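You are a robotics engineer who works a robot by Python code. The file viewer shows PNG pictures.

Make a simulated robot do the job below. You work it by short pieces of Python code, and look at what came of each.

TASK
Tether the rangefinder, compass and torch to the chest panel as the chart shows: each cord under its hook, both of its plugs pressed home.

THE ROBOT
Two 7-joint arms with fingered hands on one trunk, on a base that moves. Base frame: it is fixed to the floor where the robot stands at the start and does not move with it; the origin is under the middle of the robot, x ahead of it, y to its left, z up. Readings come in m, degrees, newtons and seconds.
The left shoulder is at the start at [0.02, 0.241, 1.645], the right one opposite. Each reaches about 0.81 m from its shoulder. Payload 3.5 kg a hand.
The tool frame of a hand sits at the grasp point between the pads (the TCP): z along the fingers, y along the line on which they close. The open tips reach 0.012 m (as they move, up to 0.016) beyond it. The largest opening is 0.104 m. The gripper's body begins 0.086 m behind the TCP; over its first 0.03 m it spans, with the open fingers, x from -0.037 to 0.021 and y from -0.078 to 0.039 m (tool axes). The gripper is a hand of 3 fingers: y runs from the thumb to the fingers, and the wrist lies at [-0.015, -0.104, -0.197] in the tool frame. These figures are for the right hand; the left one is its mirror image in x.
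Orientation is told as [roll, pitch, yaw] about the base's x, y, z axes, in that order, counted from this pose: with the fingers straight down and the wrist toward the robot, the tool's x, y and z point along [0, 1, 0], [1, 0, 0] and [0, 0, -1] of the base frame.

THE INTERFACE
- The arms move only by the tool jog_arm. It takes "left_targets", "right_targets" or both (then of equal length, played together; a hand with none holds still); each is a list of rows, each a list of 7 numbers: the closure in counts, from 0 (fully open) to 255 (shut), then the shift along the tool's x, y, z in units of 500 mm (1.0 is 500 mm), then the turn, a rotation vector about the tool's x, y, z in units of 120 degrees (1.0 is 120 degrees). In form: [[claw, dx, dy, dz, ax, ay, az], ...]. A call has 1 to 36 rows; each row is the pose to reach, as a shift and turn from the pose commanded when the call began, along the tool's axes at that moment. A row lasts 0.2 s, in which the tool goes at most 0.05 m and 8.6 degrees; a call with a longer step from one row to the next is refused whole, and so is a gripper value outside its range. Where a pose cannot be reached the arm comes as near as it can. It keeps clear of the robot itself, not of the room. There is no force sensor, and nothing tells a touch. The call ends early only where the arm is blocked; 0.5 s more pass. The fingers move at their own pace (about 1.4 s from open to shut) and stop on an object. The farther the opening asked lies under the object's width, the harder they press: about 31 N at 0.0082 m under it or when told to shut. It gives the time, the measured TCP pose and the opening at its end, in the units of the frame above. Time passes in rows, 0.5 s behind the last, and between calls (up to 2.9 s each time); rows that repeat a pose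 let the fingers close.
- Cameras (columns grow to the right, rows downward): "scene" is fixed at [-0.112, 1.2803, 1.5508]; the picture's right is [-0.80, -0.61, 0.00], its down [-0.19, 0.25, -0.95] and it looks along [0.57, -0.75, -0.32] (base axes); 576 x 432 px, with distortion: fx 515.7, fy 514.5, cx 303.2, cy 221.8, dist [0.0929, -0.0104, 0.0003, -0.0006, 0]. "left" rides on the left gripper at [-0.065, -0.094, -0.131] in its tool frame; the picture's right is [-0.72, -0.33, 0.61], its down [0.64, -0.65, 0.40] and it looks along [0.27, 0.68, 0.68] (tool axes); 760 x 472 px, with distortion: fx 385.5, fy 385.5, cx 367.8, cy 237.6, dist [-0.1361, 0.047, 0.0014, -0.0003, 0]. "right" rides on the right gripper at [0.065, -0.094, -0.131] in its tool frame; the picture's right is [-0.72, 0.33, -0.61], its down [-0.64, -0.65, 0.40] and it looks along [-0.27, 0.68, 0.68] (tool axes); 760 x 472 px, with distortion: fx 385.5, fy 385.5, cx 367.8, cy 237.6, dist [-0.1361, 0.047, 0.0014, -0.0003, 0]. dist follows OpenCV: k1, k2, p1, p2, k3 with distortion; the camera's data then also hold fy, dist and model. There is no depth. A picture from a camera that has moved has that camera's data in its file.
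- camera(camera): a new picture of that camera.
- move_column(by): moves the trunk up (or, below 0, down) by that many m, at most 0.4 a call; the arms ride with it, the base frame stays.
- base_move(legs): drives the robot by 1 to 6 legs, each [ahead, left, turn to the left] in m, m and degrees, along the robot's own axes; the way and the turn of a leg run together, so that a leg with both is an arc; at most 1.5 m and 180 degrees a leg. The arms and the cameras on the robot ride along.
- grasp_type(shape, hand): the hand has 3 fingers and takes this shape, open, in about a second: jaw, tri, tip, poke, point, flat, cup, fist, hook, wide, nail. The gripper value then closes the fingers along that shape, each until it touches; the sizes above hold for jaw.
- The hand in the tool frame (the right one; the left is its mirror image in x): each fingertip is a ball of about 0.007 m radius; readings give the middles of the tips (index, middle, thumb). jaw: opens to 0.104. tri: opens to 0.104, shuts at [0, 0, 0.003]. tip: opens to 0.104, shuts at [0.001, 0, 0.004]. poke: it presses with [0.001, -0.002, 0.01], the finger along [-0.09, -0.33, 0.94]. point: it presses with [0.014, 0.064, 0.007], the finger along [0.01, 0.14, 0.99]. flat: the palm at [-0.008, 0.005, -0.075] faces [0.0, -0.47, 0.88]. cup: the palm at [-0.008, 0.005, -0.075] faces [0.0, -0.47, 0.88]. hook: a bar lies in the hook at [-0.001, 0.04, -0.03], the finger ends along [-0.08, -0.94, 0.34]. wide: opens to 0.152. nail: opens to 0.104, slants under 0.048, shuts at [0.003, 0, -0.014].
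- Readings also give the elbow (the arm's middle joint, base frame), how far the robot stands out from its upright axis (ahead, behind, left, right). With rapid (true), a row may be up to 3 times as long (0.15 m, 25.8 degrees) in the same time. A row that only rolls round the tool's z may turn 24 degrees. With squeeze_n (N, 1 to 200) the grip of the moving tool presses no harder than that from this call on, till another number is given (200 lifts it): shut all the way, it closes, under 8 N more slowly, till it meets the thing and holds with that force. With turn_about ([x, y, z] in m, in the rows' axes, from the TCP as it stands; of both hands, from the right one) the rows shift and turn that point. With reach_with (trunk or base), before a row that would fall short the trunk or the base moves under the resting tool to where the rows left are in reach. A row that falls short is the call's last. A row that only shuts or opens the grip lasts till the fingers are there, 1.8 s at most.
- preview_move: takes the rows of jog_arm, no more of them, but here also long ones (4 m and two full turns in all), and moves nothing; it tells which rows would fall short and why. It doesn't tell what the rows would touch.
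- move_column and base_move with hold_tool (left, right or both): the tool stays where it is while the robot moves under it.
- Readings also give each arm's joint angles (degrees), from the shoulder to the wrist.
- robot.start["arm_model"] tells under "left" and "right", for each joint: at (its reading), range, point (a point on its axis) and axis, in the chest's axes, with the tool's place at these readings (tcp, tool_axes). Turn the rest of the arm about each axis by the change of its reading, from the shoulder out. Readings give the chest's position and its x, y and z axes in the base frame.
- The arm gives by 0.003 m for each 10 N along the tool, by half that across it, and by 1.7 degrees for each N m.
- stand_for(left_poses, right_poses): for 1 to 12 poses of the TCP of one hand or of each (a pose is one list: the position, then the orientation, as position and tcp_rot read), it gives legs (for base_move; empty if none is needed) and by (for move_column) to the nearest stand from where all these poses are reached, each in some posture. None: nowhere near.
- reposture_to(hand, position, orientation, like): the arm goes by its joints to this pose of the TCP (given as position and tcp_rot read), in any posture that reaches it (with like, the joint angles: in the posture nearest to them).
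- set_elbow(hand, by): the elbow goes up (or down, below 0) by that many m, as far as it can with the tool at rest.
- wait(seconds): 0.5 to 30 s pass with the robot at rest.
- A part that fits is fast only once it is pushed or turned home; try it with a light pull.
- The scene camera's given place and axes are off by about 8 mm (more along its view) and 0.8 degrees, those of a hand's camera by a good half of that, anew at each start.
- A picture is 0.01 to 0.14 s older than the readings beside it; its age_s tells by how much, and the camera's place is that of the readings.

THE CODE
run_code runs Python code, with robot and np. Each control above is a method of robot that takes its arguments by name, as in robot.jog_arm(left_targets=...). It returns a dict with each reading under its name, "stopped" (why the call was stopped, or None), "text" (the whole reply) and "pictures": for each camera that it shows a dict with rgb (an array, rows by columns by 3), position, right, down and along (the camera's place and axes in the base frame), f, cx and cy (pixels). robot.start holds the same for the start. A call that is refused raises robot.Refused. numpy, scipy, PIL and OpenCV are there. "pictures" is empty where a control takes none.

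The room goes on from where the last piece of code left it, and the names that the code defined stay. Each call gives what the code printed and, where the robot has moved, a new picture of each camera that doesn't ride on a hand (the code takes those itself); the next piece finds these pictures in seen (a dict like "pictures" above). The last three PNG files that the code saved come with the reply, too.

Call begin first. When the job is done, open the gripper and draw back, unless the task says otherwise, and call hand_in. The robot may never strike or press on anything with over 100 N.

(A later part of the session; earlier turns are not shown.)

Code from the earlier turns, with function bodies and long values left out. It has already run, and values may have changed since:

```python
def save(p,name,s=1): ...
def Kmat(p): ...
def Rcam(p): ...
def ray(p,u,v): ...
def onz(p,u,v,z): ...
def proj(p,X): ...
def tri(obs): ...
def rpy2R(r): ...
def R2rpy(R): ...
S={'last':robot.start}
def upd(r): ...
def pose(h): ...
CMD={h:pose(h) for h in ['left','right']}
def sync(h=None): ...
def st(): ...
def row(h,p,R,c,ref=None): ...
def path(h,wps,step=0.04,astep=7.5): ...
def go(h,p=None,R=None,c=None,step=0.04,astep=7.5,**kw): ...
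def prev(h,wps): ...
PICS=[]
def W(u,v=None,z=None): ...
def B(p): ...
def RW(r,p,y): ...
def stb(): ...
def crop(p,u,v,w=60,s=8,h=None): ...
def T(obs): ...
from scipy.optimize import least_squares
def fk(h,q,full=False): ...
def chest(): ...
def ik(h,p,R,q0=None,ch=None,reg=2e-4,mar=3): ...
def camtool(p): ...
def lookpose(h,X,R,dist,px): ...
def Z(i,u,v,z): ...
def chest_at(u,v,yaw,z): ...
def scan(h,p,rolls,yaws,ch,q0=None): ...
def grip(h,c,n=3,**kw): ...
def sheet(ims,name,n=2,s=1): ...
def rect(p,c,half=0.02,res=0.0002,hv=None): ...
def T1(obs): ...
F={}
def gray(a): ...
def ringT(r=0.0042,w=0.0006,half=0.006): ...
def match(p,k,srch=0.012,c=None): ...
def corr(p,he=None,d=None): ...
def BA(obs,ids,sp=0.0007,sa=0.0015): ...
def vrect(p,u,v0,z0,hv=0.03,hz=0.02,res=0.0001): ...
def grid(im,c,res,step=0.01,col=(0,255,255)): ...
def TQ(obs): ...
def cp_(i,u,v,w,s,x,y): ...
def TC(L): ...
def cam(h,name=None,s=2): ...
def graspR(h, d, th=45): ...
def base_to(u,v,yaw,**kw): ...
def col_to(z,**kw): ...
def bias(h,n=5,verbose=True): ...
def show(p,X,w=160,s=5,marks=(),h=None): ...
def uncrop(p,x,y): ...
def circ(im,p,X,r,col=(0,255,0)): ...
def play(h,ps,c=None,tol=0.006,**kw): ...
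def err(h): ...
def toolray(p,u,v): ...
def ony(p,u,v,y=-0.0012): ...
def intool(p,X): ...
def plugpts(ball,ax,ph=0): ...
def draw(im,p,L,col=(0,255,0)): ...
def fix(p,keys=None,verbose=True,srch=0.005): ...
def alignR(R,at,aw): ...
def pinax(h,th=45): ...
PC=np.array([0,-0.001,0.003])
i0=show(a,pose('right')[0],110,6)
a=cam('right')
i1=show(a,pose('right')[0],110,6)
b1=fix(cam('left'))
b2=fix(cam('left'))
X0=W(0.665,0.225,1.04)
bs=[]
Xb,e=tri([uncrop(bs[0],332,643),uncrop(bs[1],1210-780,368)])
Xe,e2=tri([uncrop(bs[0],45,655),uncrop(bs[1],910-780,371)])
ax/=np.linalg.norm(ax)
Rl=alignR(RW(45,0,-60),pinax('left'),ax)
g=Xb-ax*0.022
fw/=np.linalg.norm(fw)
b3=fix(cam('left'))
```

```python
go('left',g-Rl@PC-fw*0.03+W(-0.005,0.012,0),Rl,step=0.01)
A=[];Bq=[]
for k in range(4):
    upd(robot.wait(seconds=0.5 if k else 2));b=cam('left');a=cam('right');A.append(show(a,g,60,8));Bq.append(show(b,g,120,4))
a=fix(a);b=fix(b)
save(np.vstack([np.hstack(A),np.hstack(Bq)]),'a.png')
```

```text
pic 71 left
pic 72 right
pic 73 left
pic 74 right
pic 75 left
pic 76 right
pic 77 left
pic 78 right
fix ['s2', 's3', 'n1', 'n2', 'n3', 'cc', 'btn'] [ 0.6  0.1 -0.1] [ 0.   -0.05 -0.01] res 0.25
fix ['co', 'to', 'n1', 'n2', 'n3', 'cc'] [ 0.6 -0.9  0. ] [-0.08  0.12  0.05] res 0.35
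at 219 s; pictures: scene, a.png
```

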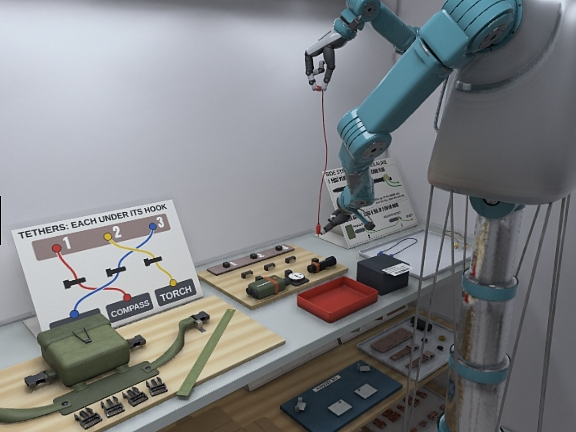

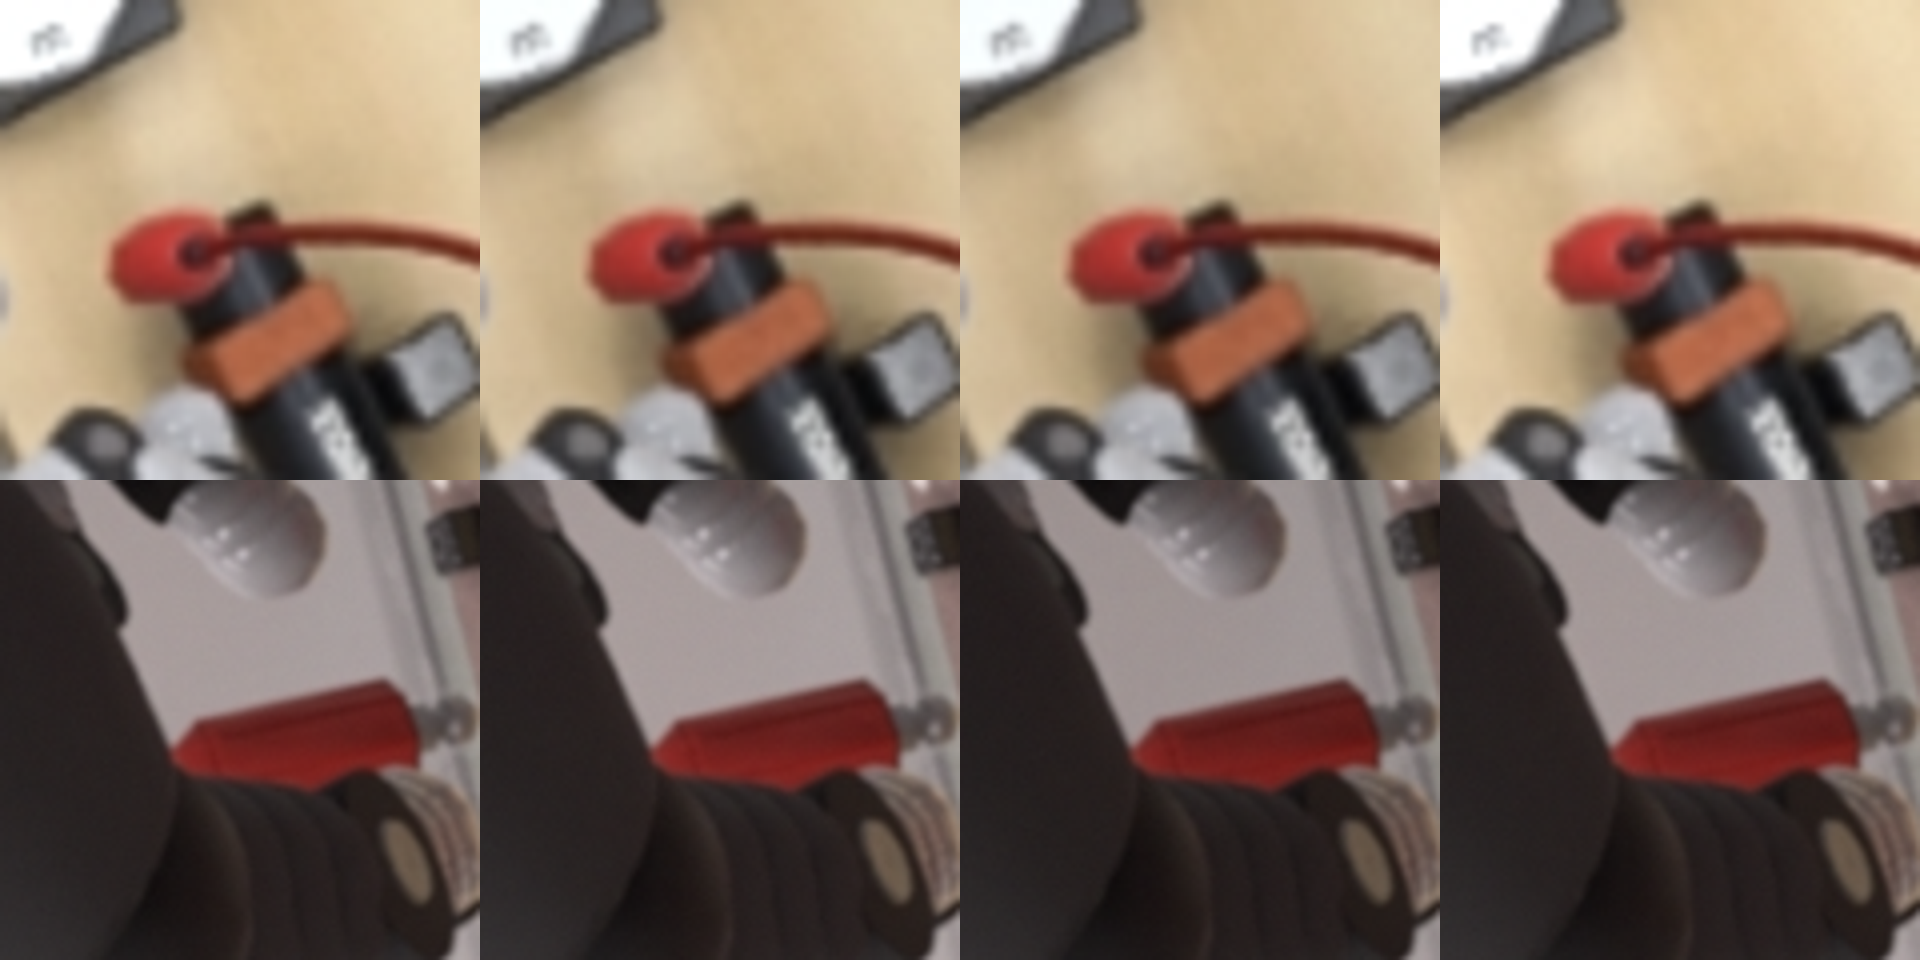

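```python
Xe,e2=tri([uncrop(a,193,255),uncrop(b,168,288)]);print(B(Xe),e2)
o,dd=ray(*uncrop(b,452,238))
# ball: on this ray, 36 mm below the cone end; lateral from the top view
Xf=onz(*uncrop(a,150,262),Xe[2]-0.029);print('face',B(Xf))
ax=Xf-Xe;ax/=np.linalg.norm(ax);Xb=Xe+ax*0.036;Xb2=o+dd*((Xb-o)@dd);print(B(Xb),B(Xb2));Xb=Xb2;ax=(Xb-Xe)/np.linalg.norm(Xb-Xe);print(B(ax),np.linalg.norm(Xb-Xe))
def resync(h,p):
    CMD[h]=p['tcp']
resync('left',b)
Rl=alignR(RW(45,0,-60),pinax('left'),ax);g=Xb-ax*0.022
fw=Rl[:,2]-ax*(Rl[:,2]@ax);fw/=np.linalg.norm(fw)
go('left',g-Rl@PC-fw*0.025,Rl,step=0.01);go('left',g-Rl@PC,Rl,step=0.008);upd(robot.wait(seconds=1))
b=fix(cam('left'));a=fix(cam('right'))
def tipcirc(im,p,src,h):
    tp,tR=src['tcp'];t=np.array(S['last'][h+'_fingertips']);circ(im,p,tp+tR@t[0],0.0065,(255,255,0));circ(im,p,tp+tR@t[2],0.008,(255,255,0));return im
save(np.hstack([tipcirc(draw(show(b,g,120,6,marks=[g]),b,plugpts(Xb,ax)),b,b,'left'),tipcirc(show(a,g,60,12,marks=[g]),a,b,'left')]),'a.png');print(intool(b,g))
```

```text
[0.6857 0.2221 1.0481] [0.0009 0.0009]
face [0.6867 0.2231 1.0191]
[0.687  0.2233 1.0121] [0.6869 0.2232 1.012 ]
[ 0.0323  0.0291 -0.9991] 0.036120275373727896
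pic 79 left
fix ['co', 'to', 'n1', 'n2', 'n3', 'cc'] [ 0.4 -0.8 -0.3] [-0.09  0.05 -0.02] res 0.175
pic 80 right
fix ['s2', 's3', 'n1', 'n2', 'n3', 'cc', 'btn'] [ 0.7  0.1 -0.2] [ 0.01 -0.05 -0.  ] res 0.25
[-0.0003 -0.0021  0.0027]
at 222 s; pictures: scene, a.png
```

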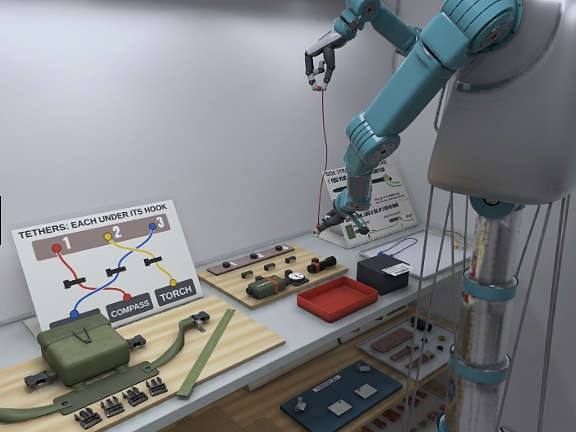

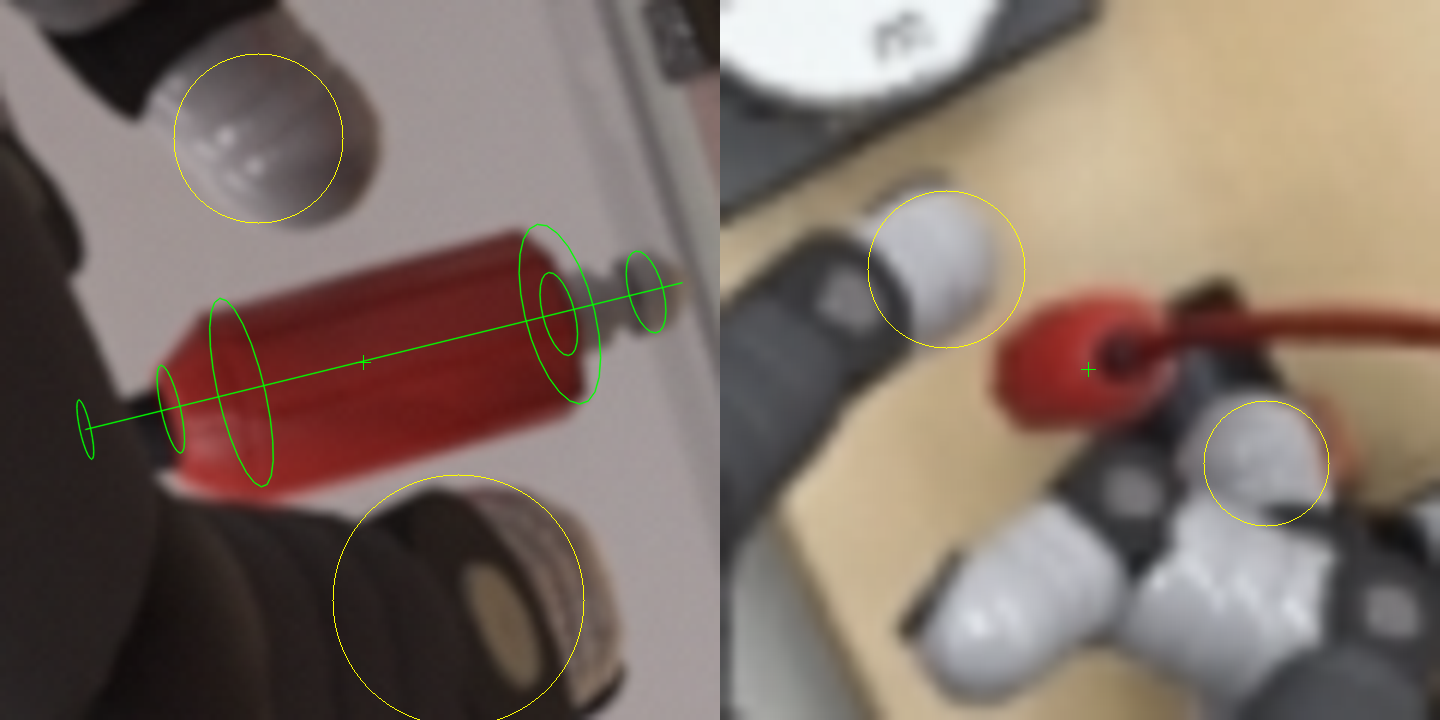

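```python
go('left',g-Rl@PC-fw*0.0008+[0,0,0.001],Rl)
ims=[];ims2=[]
for n in [5,12,20]:
    grip('left',255,4,squeeze_n=n);upd(robot.wait(seconds=1));print(S['last']['left_finger_gap'],S['last']['right_finger_gap'])
    b=cam('left');a=cam('right');ims.append(show(b,g,100,6));ims2.append(show(a,g,50,12))
save(np.vstack([np.hstack(ims),np.hstack(ims2)]),'a.png')
```

```text
left gap 0.0064 [[-0.0009, 0.0101, 0.0044], [0.009, -0.0032, -0.0537], [-0.0001, -0.0142, 0.0026]]
0.0066 0.0056
pic 81 left
pic 82 right
left gap 0.0057 [[-0.0008, 0.0097, 0.0058], [0.0092, -0.0012, -0.0587], [-0.0001, -0.0131, 0.0034]]
0.0057 0.0056
pic 83 left
pic 84 right
left gap 0.0034 [[-0.0025, 0.0086, 0.006], [0.0092, -0.0012, -0.0587], [-0.0001, -0.0131, 0.0034]]
0.0043 0.0056
pic 85 left
pic 86 right
at 229 s; pictures: scene, a.png
```

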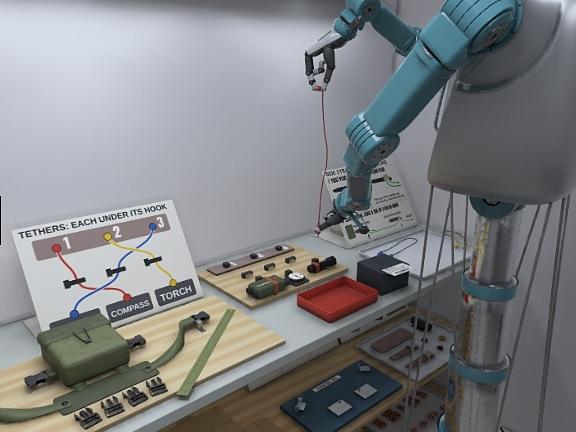

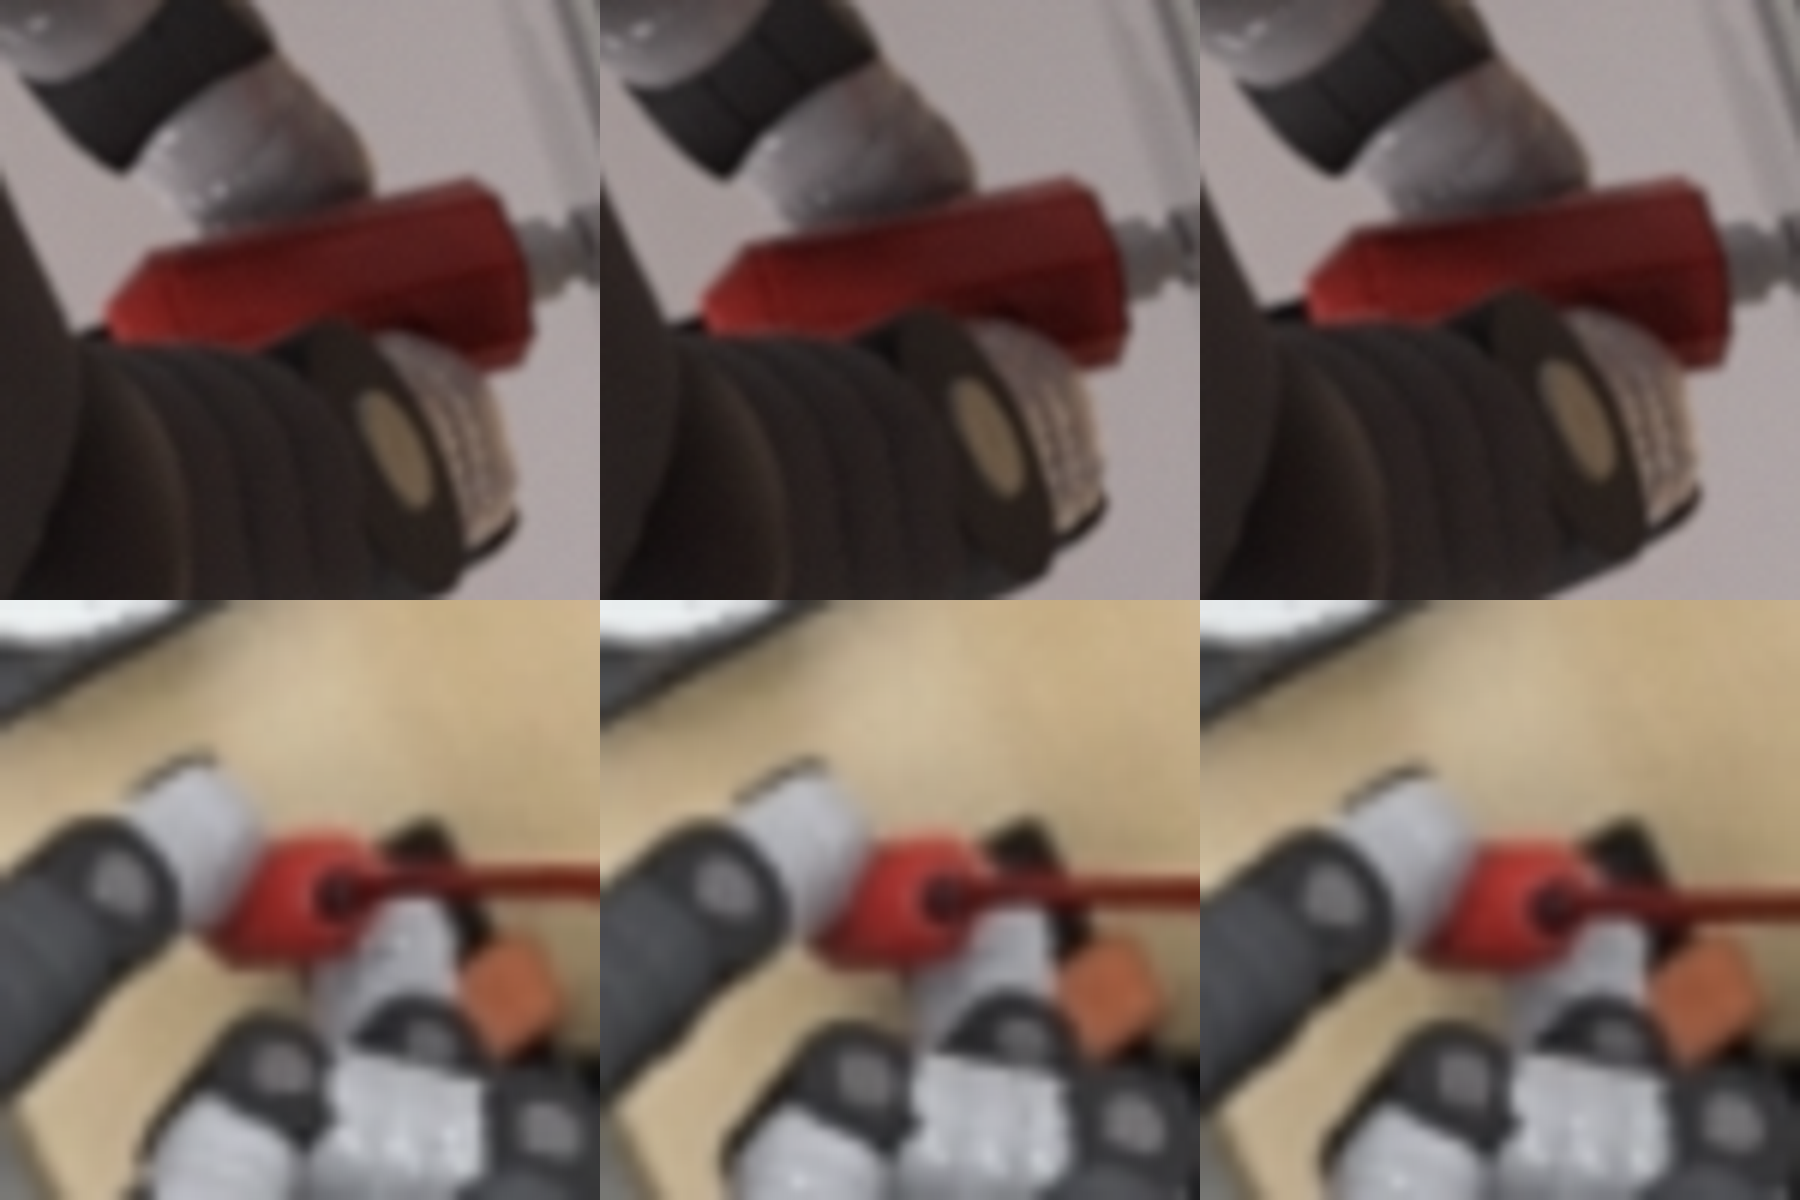

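```python
grip('left',255,3,squeeze_n=12)
CTc={}
for h,i in [('left',17),('right',10)]:
    CTc[h]=camtool(corr(PICS[i]))
CT=CTc
QL=[60,20,-60,70,20,-55,0]
def reach(h,p,R,ch,q0=QL):
    o=ik(h,p,R,q0=q0,ch=ch);return o
s1=W(F['s1'])
for stand in [(0.195,0.24,0,1.22),(0.195,0.28,0,1.2),(0.195,0.28,10,1.2)]:
    ch=chest_at(*stand);print(stand)
    for yw in [-70,-55,-40]:
        R=RW(45,0,yw);o=reach('left',s1+[0,0,0.04],R,ch);print('  L',yw,o[0].round(),round(o[1],4),B(o[3][3]).round(2),'cam',B(s1+[0,0,0.017]+R@CT['left'][0]).round(3))
    for rp,dist,px in [((-30,0,70),0.24,(250,200)),((-30,0,55),0.24,(230,150)),((-20,-15,50),0.25,(200,130)),((-35,0,80),0.27,(280,260)),((-35,0,50),0.24,(280,100))]:
        R=RW(*rp);p=lookpose('right',s1,R,dist,px);o=reach('right',p,R,ch)
        print('  R',rp,B(p).round(3),'cam',B(p+R@CT['right'][0]).round(3),o[0].round(),round(o[1],4),B(o[3][3]).round(2))
```

```text
left gap 0.0053 [[-0.0009, 0.0095, 0.0045], [0.0092, -0.0012, -0.0587], [-0.0014, -0.0122, 0.0027]]
(0.195, 0.24, 0, 1.22)
  L -70 [ 68.  19. -59.  54.  55. -35. -58.] 0.0 [0.52 0.55 1.09] cam [0.783 0.425 0.954]
  L -55 [ 70.  16. -64.  56.  30. -40. -23.] 0.0 [0.52 0.54 1.1 ] cam [0.78  0.385 0.954]
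  L -40 [ 70.   9. -63.  50.  14. -49.  -4.] 0.0 [0.53 0.5  1.1 ] cam [0.786 0.346 0.954]
  R (-30, 0, 70) [0.944 0.329 0.976] cam [0.797 0.283 1.055] [ 84. -20. -57.  11.  60. -34. -55.] 0.0339 [0.53 0.12 1.18]
  R (-30, 0, 55) [0.944 0.303 0.979] cam [0.791 0.297 1.058] [ 86. -20. -66.  12.  50. -35. -29.] 0.0273 [0.52 0.13 1.18]
  R (-20, -15, 50) [0.945 0.264 0.96 ] cam [0.789 0.244 1.031] [ 81. -14. -48.  12.  56. -28. -40.] 0.008 [0.53 0.09 1.16]
  R (-35, 0, 80) [0.896 0.339 0.982] cam [0.753 0.27  1.05 ] [ 86. -20. -65.  13.  73. -38. -67.] 0.0035 [0.52 0.13 1.18]
  R (-35, 0, 50) [0.924 0.277 0.959] cam [0.766 0.288 1.027] [ 85. -20. -79.  13.  48. -36. -16.] 0.0083 [0.52 0.13 1.17]
(0.195, 0.28, 0, 1.2)
  L -70 [ 71.  16. -61.  56.  50. -37. -48.] 0.0 [0.53 0.58 1.08] cam [0.783 0.425 0.954]
  L -55 [ 72.  12. -64.  56.  27. -44. -20.] 0.0 [0.53 0.56 1.08] cam [0.78  0.385 0.954]
  L -40 [ 73.   4. -64.  48.  13. -53.  -2.] 0.0 [0.54 0.52 1.09] cam [0.786 0.346 0.954]
  R (-30, 0, 70) [0.944 0.329 0.976] cam [0.797 0.283 1.055] [ 88. -16. -60.  11.  68. -39. -59.] 0.0195 [0.54 0.15 1.17]
  R (-30, 0, 55) [0.944 0.303 0.979] cam [0.791 0.297 1.058] [ 88. -17. -56.  11.  47. -40. -36.] 0.0133 [0.54 0.15 1.17]
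  R (-20, -15, 50) [0.945 0.264 0.96 ] cam [0.789 0.244 1.031] [ 78.  -5. -45.  28.  49. -38. -34.] 0.0001 [0.55 0.09 1.12]
  R (-35, 0, 80) [0.896 0.339 0.982] cam [0.753 0.27  1.05 ] [ 79.  -8. -50.  38.  52. -51. -57.] 0.0 [0.54 0.11 1.13]
  R (-35, 0, 50) [0.924 0.277 0.959] cam [0.766 0.288 1.027] [ 80. -10. -58.  32.  29. -49. -18.] 0.0 [0.54 0.12 1.13]
(0.195, 0.28, 10, 1.2)
  L -70 [ 77. -12. -42.  18.  56. -33. -83.] 0.0002 [0.5  0.5  1.12] cam [0.783 0.425 0.954]
  L -55 [ 78. -14. -58.  20.  36. -30. -41.] 0.0001 [0.5  0.48 1.12] cam [0.78  0.385 0.954]
  L -40 [ 82. -20. -80.  12.  32. -32.  -8.] 0.0079 [0.5  0.45 1.13] cam [0.786 0.346 0.954]
  R (-30, 0, 70) [0.944 0.329 0.976] cam [0.797 0.283 1.055] [ 81.   1. -48.  34.  48. -52. -47.] 0.0 [0.58 0.12 1.14]
  R (-30, 0, 55) [0.944 0.303 0.979] cam [0.791 0.297 1.058] [ 80.   4. -53.  42.  37. -56. -22.] 0.0 [0.59 0.11 1.13]
  R (-20, -15, 50) [0.945 0.264 0.96 ] cam [0.789 0.244 1.031] [ 70.  18. -49.  59.  43. -46. -14.] 0.0 [0.58 0.03 1.08]
  R (-35, 0, 80) [0.896 0.339 0.982] cam [0.753 0.27  1.05 ] [ 74.  13. -55.  63.  50. -55. -41.] 0.0 [0.58 0.06 1.1 ]
  R (-35, 0, 50) [0.924 0.277 0.959] cam [0.766 0.288 1.027] [ 74.  11. -58.  60.  26. -61.  -7.] 0.0 [0.58 0.07 1.1 ]
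at 230 s; pictures: scene
```

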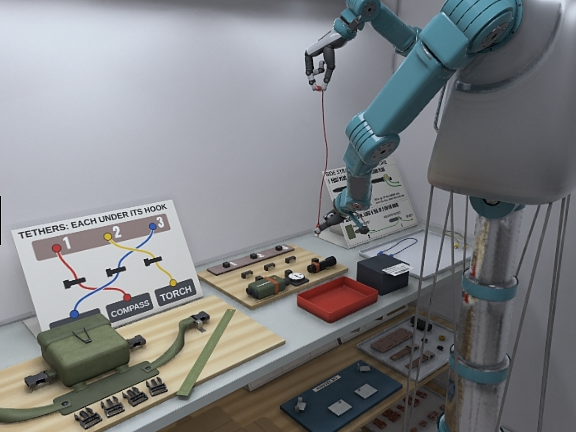

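```python
go('right',W(0.66,0.22,1.33),RW(0,0,30),step=0.02)
go('left',W(0.70,0.35,1.10),RW(45,0,-60),step=0.02)
go('right',W(0.70,0.13,1.18),RW(-10,-15,35),step=0.02)
col_to(1.42,hold_tool='both');stb()
base_to(0.193,0.28,3,hold_tool='both');stb()
```

```text
left B [0.6993 0.3504 1.0992] [ 45.3   0.1 -60. ] gap 0.0032 tip q [85.6, 39.2, -116.2, 104.7, 8.8, -37.4, 32.0] elb [0.387 0.573 1.386]
right B [0.6994 0.1308 1.1828] [ -9.8 -14.8  35.1] gap 0.0049 tip q [62.5, 33.7, -71.3, 115.1, 23.5, -74.3, 50.1] elb [ 0.518 -0.215  1.3  ]
t 239.6 base [0.1888 0.1201] 10.2 chest [0.1947 0.1223 1.4205] [0.9996, -0.0183, -0.0192] [-0.514, 0.24] [0.561, 0.24, 0.484, 0.453]
left B [0.6993 0.3494 1.0987] [ 45.2   0.  -60. ] gap 0.0032 tip q [81.9, 22.6, -112.3, 105.8, 11.7, -60.7, 38.8] elb [0.489 0.627 1.36 ]
right B [0.6995 0.1285 1.1806] [ -9.8 -14.9  34.8] gap 0.0049 tip q [60.4, 54.5, -67.9, 119.8, 36.0, -55.9, 37.1] elb [ 0.416 -0.179  1.327]
t 244.9 base [0.1947 0.2777] 2.8 chest [0.1994 0.282  1.4182] [0.9893, -0.1444, -0.0195] [-0.512, 0.242] [0.529, 0.24, 0.397, 0.54]
at 245 s; pictures: scene
```

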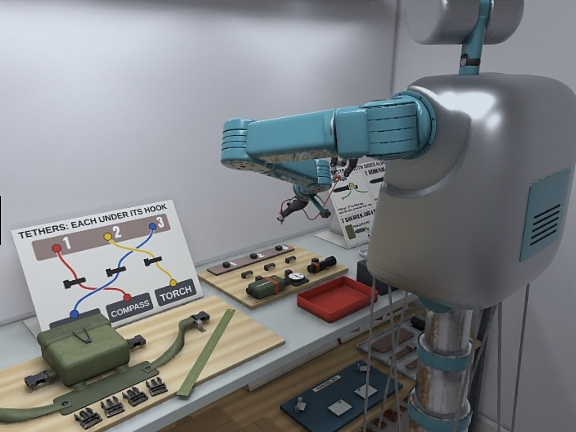

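```python
b=cam('left');a=cam('right');print(S['last']['left_fingertips'],S['last']['right_fingertips'])
save(np.vstack([np.hstack([b['rgb'],a['rgb']]),np.hstack([show(b,b['tcp'][0],152,5,h=100),show(a,a['tcp'][0],152,5,h=100)])]),'a.png')
```

```text
pic 87 left
pic 88 right
[[-0.0009, 0.0095, 0.0045], [0.0092, -0.0012, -0.0587], [0.0006, -0.0128, 0.0032]] [[0.0006, 0.0105, 0.005], [-0.0087, -0.0023, -0.0572], [-0.0001, -0.0136, 0.0034]]
at 245 s; pictures: a.png
```

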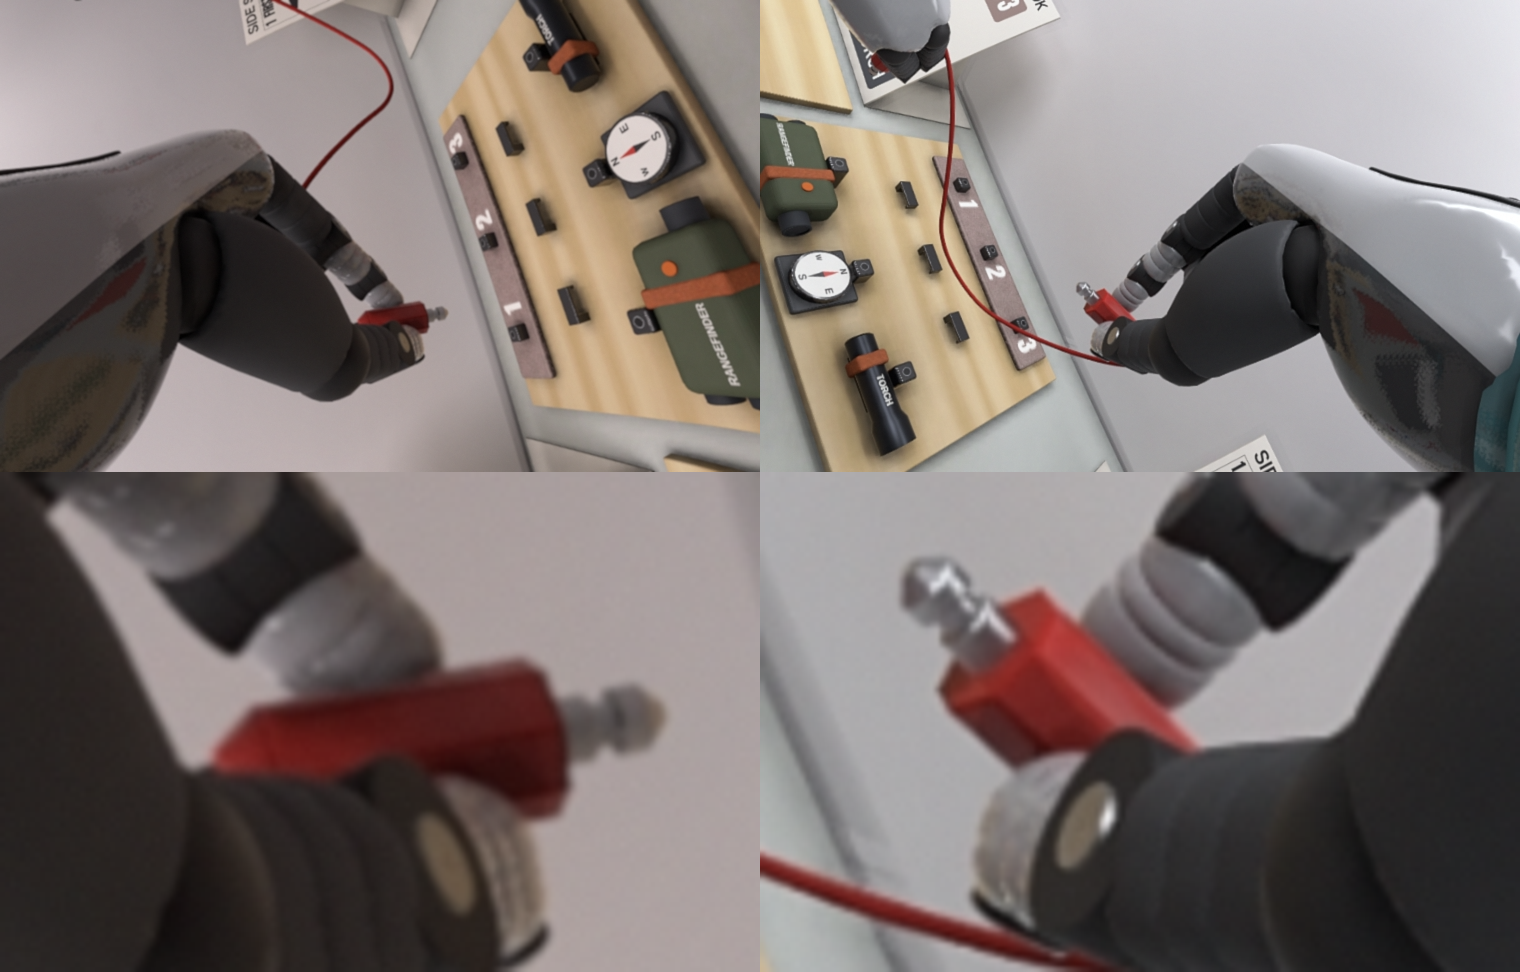

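```python
go('right',W(0.76,0.16,1.15),RW(-15,-15,45),step=0.02)
go('left',W(0.78,0.38,1.10),RW(45,0,-62),step=0.02)
col_to(1.30,hold_tool='both')
col_to(1.21);stb()
```

```text
left B [0.7808 0.3803 1.0134] [ 45.    0.1 -61.7] gap 0.0032 tip q [78.0, 30.1, -75.4, 107.2, 29.8, -66.2, 0.0] elb [0.499 0.661 1.126]
right B [0.758  0.1606 1.0619] [-14.9 -15.1  44.8] gap 0.0049 tip q [65.5, 42.0, -46.8, 115.3, 48.0, -71.0, 13.3] elb [ 0.49  -0.13   1.097]
t 251.9 base [0.1946 0.2777] 2.8 chest [0.238  0.2838 1.2109] [0.982, -0.1435, -0.1229] [-0.305, 0.449] [0.609, 0.24, 0.432, 0.501]
at 252 s; pictures: scene
```

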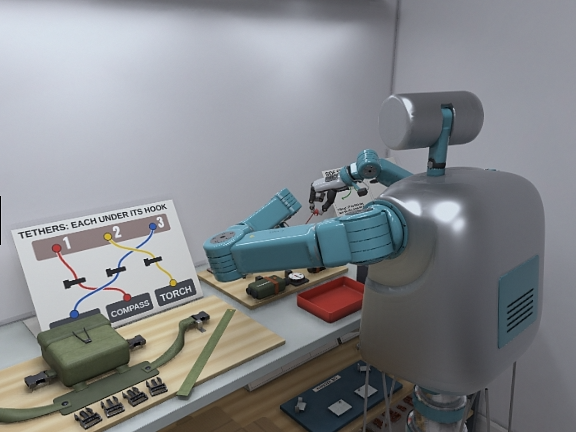

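```python
Rr=RW(-22,-18,55);pr=lookpose('right',s1,Rr,0.27,(210,150));print(B(pr),B(pr+Rr@CT['right'][0]),ik('right',pr,Rr)[:3])
Rl=RW(45,0,-64);ballL=PC+0.022*pinax('left')
go('right',pr+W(-0.04,0,0.05),Rr,step=0.02)
go('left',s1+[0,0,0.08]-Rl@ballL,Rl,step=0.02)
go('left',s1+[0,0,0.025]-Rl@ballL,Rl,step=0.015)
go('right',pr,Rr,step=0.02);stb()
b=fix(cam('left'));a=fix(cam('right'))
def both(X,name='a.png',w=95,marks=(),extra=None):
    ia=show(a,X,w,8,marks);ib=show(b,X,w,8,marks)
    if extra is not None: draw(ia,a,extra);draw(ib,b,extra)
    save(np.vstack([np.hstack([b['rgb'],a['rgb']]),np.hstack([ib,ia])]) if w==95 else np.hstack([ib,ia]),name)
both(s1+[0,0,0.025],marks=[s1])
```

```text
[0.9306 0.2605 0.9699] [0.7731 0.227  1.0315] (array([ 72.6302,  10.9648, -55.1691,  53.5993,  51.8351, -38.4385, -23.2681]), np.float64(2.473966674180445e-05), np.float64(0.005476415160227917))
left B [0.9312 0.3898 0.9365] [ 45.   -0.1 -64.3] gap 0.0032 tip q [77.8, 11.5, -76.0, 52.0, 46.1, -33.5, -30.8] elb [0.53  0.571 1.115]
right B [0.932  0.2605 0.9693] [-22.1 -17.8  55.3] gap 0.0049 tip q [73.1, 10.6, -55.5, 52.5, 52.7, -38.1, -24.2] elb [0.552 0.025 1.099]
t 259.4 base [0.1947 0.2777] 2.8 chest [0.2373 0.283  1.2095] [0.9819, -0.1435, -0.1236] [-0.305, 0.449] [0.761, 0.24, 0.346, 0.351]
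pic 89 left
fix ['s1', 'n1'] [-0.1 -0.1  0.5] [-0.    0.01 -0.01] res 0.125
pic 90 right
fix ['s1', 's2', 'n1', 'n2'] [ 0.  -0.3 -1.5] [ 0.03  0.   -0.03] res 0.3
at 259 s; pictures: scene, a.png
```

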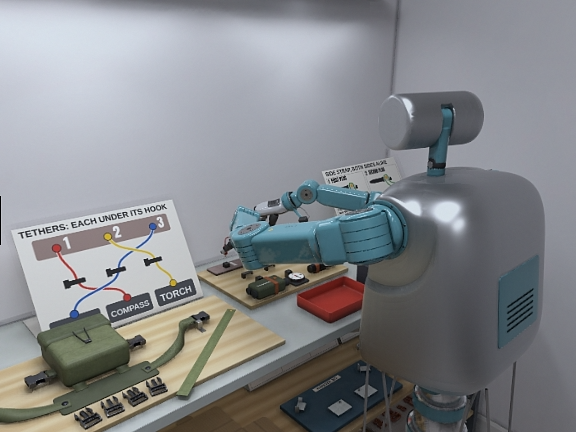

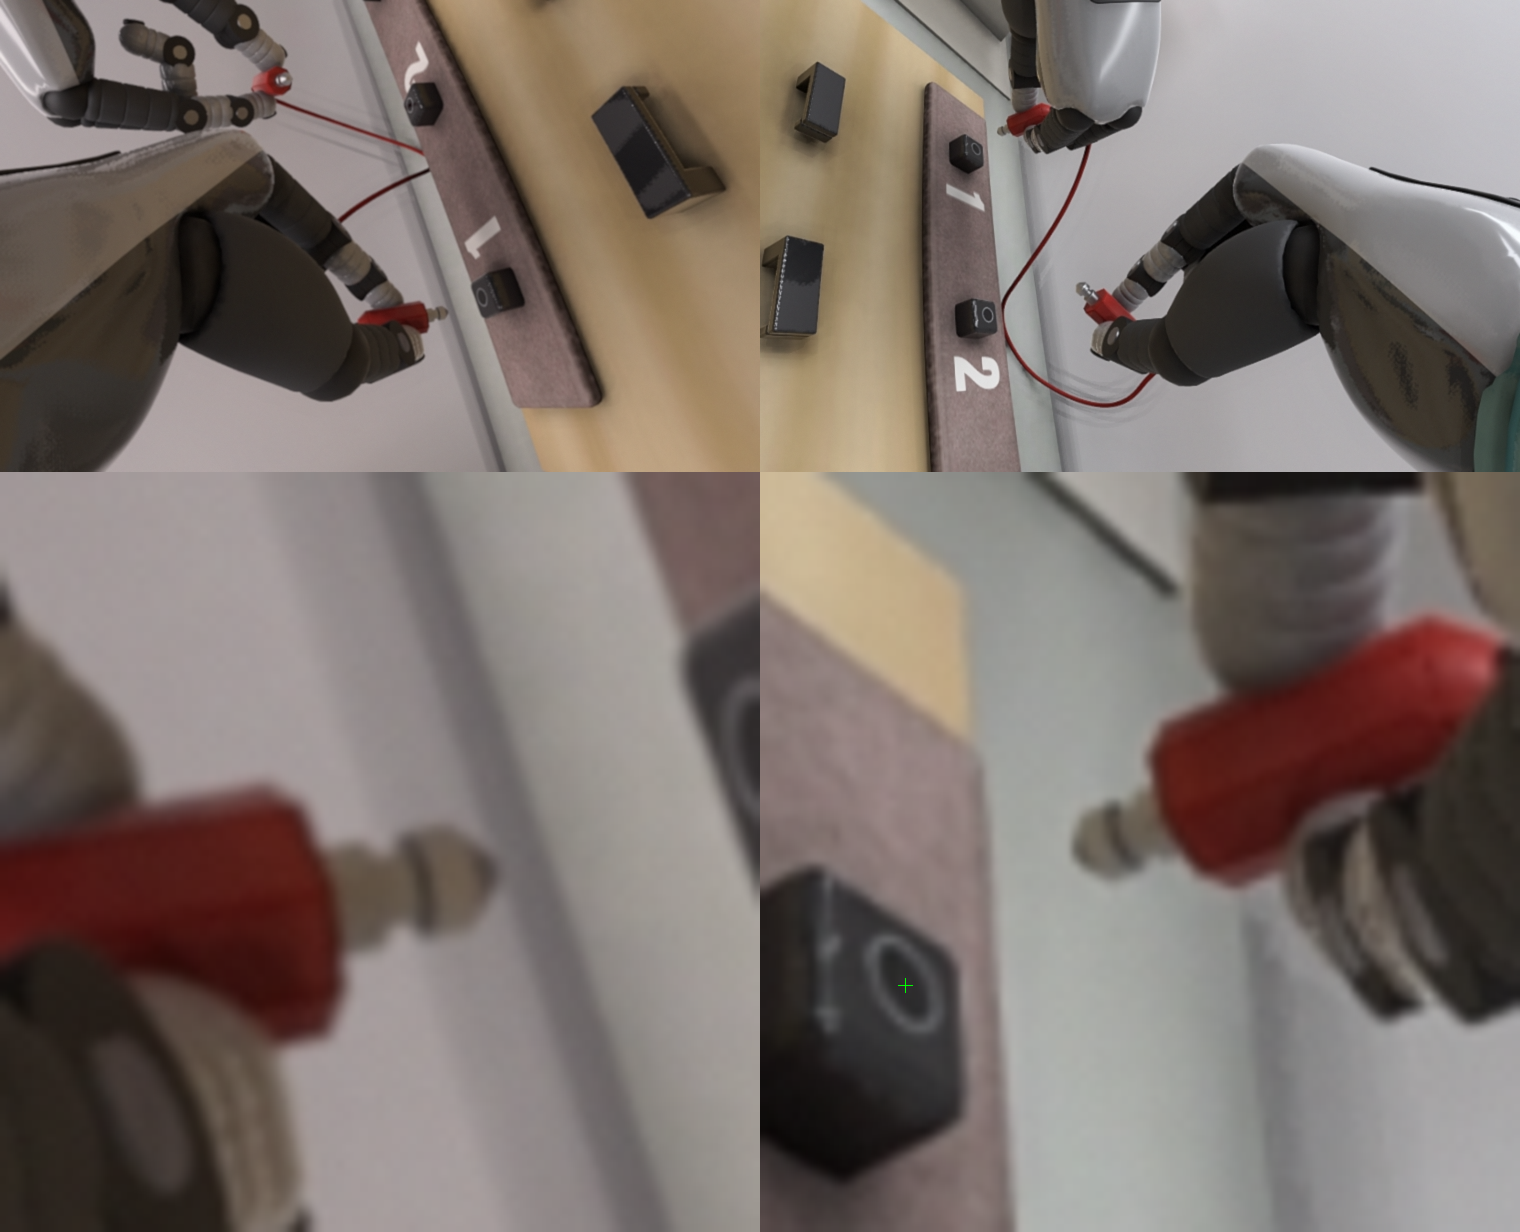

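```python
from scipy.ndimage import map_coordinates
from scipy.spatial import ConvexHull
DIM=np.array([0.0066,0.0078,0.0318,0.0360,0.0038])
def colmap(p,col):
    im=p['rgb'].astype('f4');r,g_,b_=im[...,0],im[...,1],im[...,2];s=r+g_+b_+20
    return {'red':(r-np.maximum(g_,b_))/s*2.2,'blue':(b_-r)/s*2.5,'yellow':(g_-b_)/s*2.6}[col]
def frame(ax):
    e1=np.cross(ax,[0.3,0.9,0.2]);e1/=np.linalg.norm(e1);return e1,np.cross(ax,e1)
def verts(ball,ax,ph,dim):
    e1,e2=frame(ax);t=ph+np.arange(8)*np.pi/4;c=np.outer(np.cos(t),e1)+np.outer(np.sin(t),e2)
    return np.vstack([ball-ax*dim[1]+dim[0]*c,ball-ax*dim[2]+dim[0]*c,ball-ax*dim[3]+dim[4]*c])
def fitplug(views,ball,ax,col,balls=None,fitdim=False,prior=None,phs=(0,0.26,0.52)):
    maps=[colmap(p,col) for p in views];best=None;e1,e2=frame(ax)
    def un(x):
        a_=ax+e1*x[3]*30+e2*x[4]*30;return ball+x[:3],a_/np.linalg.norm(a_),x[5]*100,(DIM+x[6:] if fitdim else DIM)
    for ph in phs:
        x=np.zeros(11 if fitdim else 6);x[5]=ph/100
        for it,rad in enumerate([4,3,2,1.5,1.5]):
            V=verts(*un(x));Sm=[]
            for p,m in zip(views,maps):
                uv=proj(p,V);hv=ConvexHull(uv).vertices;I=[];J=[];T_=[];N=[];Y=[]
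                for i,j in zip(hv,np.roll(hv,-1)):
                    L=np.linalg.norm(uv[j]-uv[i]);n=np.array([uv[j,1]-uv[i,1],uv[i,0]-uv[j,0]])/max(L,1e-6)
                    for t in (np.arange(int(L))+0.5)/max(int(L),1):
                        q=uv[i]*(1-t)+uv[j]*t;ss=np.arange(-rad-1.5,rad+1.51,0.25);pts=q+np.outer(ss,n)
                        pr_=map_coordinates(m,[pts[:,1],pts[:,0]],order=1);gr=pr_[:-6]-pr_[6:];k=np.argmax(gr)
                        if gr[k]>0.15 and 0<k<len(gr)-1:
                            den=gr[k-1]-2*gr[k]+gr[k+1];off=0.5*(gr[k-1]-gr[k+1])/den if den<0 else 0
                            I.append(i);J.append(j);T_.append(t);N.append(n);Y.append(q+n*(ss[k+3]+off*0.25))
                Sm.append((np.array(I),np.array(J),np.array(T_)[:,None],np.array(N),np.array(Y)))
            def f(x):
                bl,a_,ph_,dim=un(x);V=verts(bl,a_,ph_,dim);r=[]
                for n_,(p,(I,J,T_,N,Y)) in enumerate(zip(views,Sm)):
                    uv=proj(p,V);r.append(((uv[I]*(1-T_)+uv[J]*T_-Y)*N).sum(1)/0.35)
                    if balls and balls[n_] is not None: r+= [(proj(p,bl)[0]-balls[n_])/0.5]*8
                if prior is not None: r.append(prior(bl,a_))
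                if fitdim: r.append(x[6:]/0.001)
                return np.concatenate(r)
            s=least_squares(f,x,loss='cauchy',x_scale=0.001,max_nfev=25);x=s.x
        sc_=np.exp(-0.5*f(x)**2).sum()
        if best is None or sc_>best[0]: best=(sc_,un(x),len(f(x)))
    return best[1]+(best[0]/best[2],)
def hullpts(p,fit):
    V=verts(*fit[:4]);h=ConvexHull(proj(p,V)).vertices;return V[np.r_[h,h[0]]]
def showfit(views,fit,X=None,w=95,s=8,marks=(),name='a.png'):
    ims=[]
    for p in views:
        im=show(p,fit[0]-fit[1]*0.012 if X is None else X,w,s,marks);draw(im,p,[hullpts(p,fit),np.array([fit[0]+fit[1]*0.004,fit[0]-fit[1]*0.042])]);circ(im,p,fit[0],0.0031);ims.append(im)
    save(np.hstack(ims),name)
ob=[uncrop(b,445,880-472),uncrop(a,1110-760,842-472)]
Xb,e=tri(ob);print(B(Xb),e)
Xe=Xb+np.array([0,0,0.036]);o,dd=ray(*uncrop(a,1490-760,662-472))
from scipy.optimize import minimize
ax0=np.array([0,0,-1.])
fit=fitplug([b,a],Xb,ax0,'red',balls=[np.array(o_[1:]) for o_ in ob],fitdim=True)
print(B(fit[0]),B(fit[1]),fit[2:]);showfit([b,a],fit)
```

```text
[0.9327 0.3939 0.9116] [0. 0.]
[0.9327 0.3939 0.9116] [-0.0139  0.0778 -0.9969] (np.float64(0.3829361070283198), array([0.0056, 0.0088, 0.0325, 0.0363, 0.0028]), np.float64(0.7310117829054417))
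at 259 s; pictures: a.png
```

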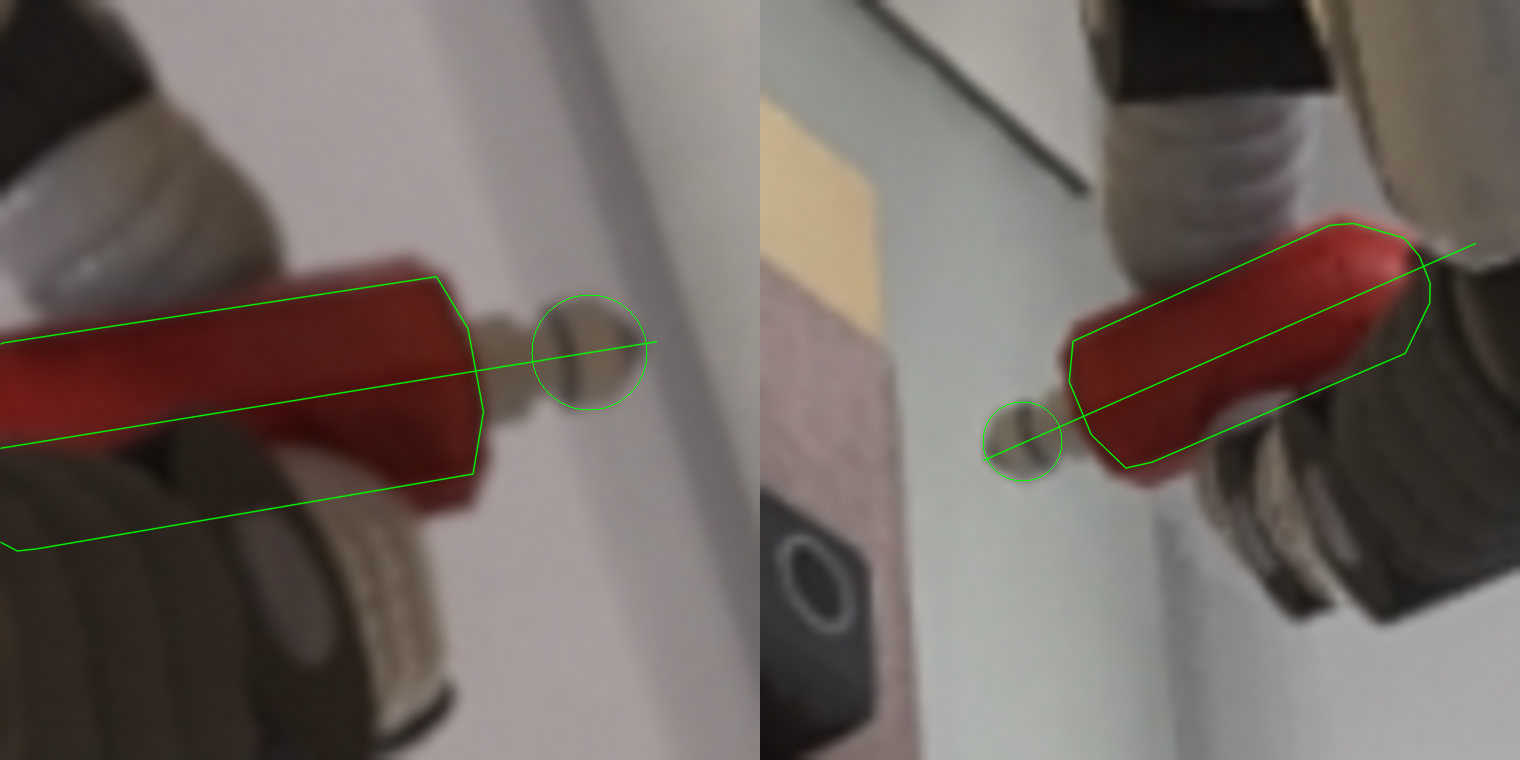

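```python
def colmap(p,col):
    im=p['rgb'].astype('f4');r,g_,b_=im[...,0],im[...,1],im[...,2]
    return {'red':(r-g_)/90,'blue':(b_-r)/90,'yellow':(g_-b_)/110}[col]
NF=6
def verts(ball,ax,ph,dim):
    e1,e2=frame(ax);t=ph+np.arange(NF)*2*np.pi/NF;c=np.outer(np.cos(t),e1)+np.outer(np.sin(t),e2)
    return np.vstack([ball-ax*dim[1]+dim[0]*c,ball-ax*dim[2]+dim[0]*c,ball-ax*dim[3]+dim[4]*c])
for NF in [8,6]:
    fit=fitplug([b,a],Xb,ax0,'red',balls=[np.array(o_[1:]) for o_ in ob],fitdim=True,phs=(0,0.26,0.52,0.78))
    print(NF,B(fit[0]),B(fit[1]),fit[2:])
showfit([b,a],fit,w=110,s=7)
save(show(b,a['tcp'][0],50,12),'b.png')
```

```text
8 [0.9324 0.3938 0.9118] [ 0.0037  0.0813 -0.9967] (np.float64(0.31933673684285363), array([0.0055, 0.0088, 0.0325, 0.0365, 0.0028]), np.float64(0.5785228283901237))
6 [0.9326 0.3938 0.9117] [-0.0818  0.0606 -0.9948] (np.float64(0.06500536042959422), array([0.0073, 0.0087, 0.0313, 0.0361, 0.0041]), np.float64(0.6958315220133968))
at 259 s; pictures: a.png, b.png
```

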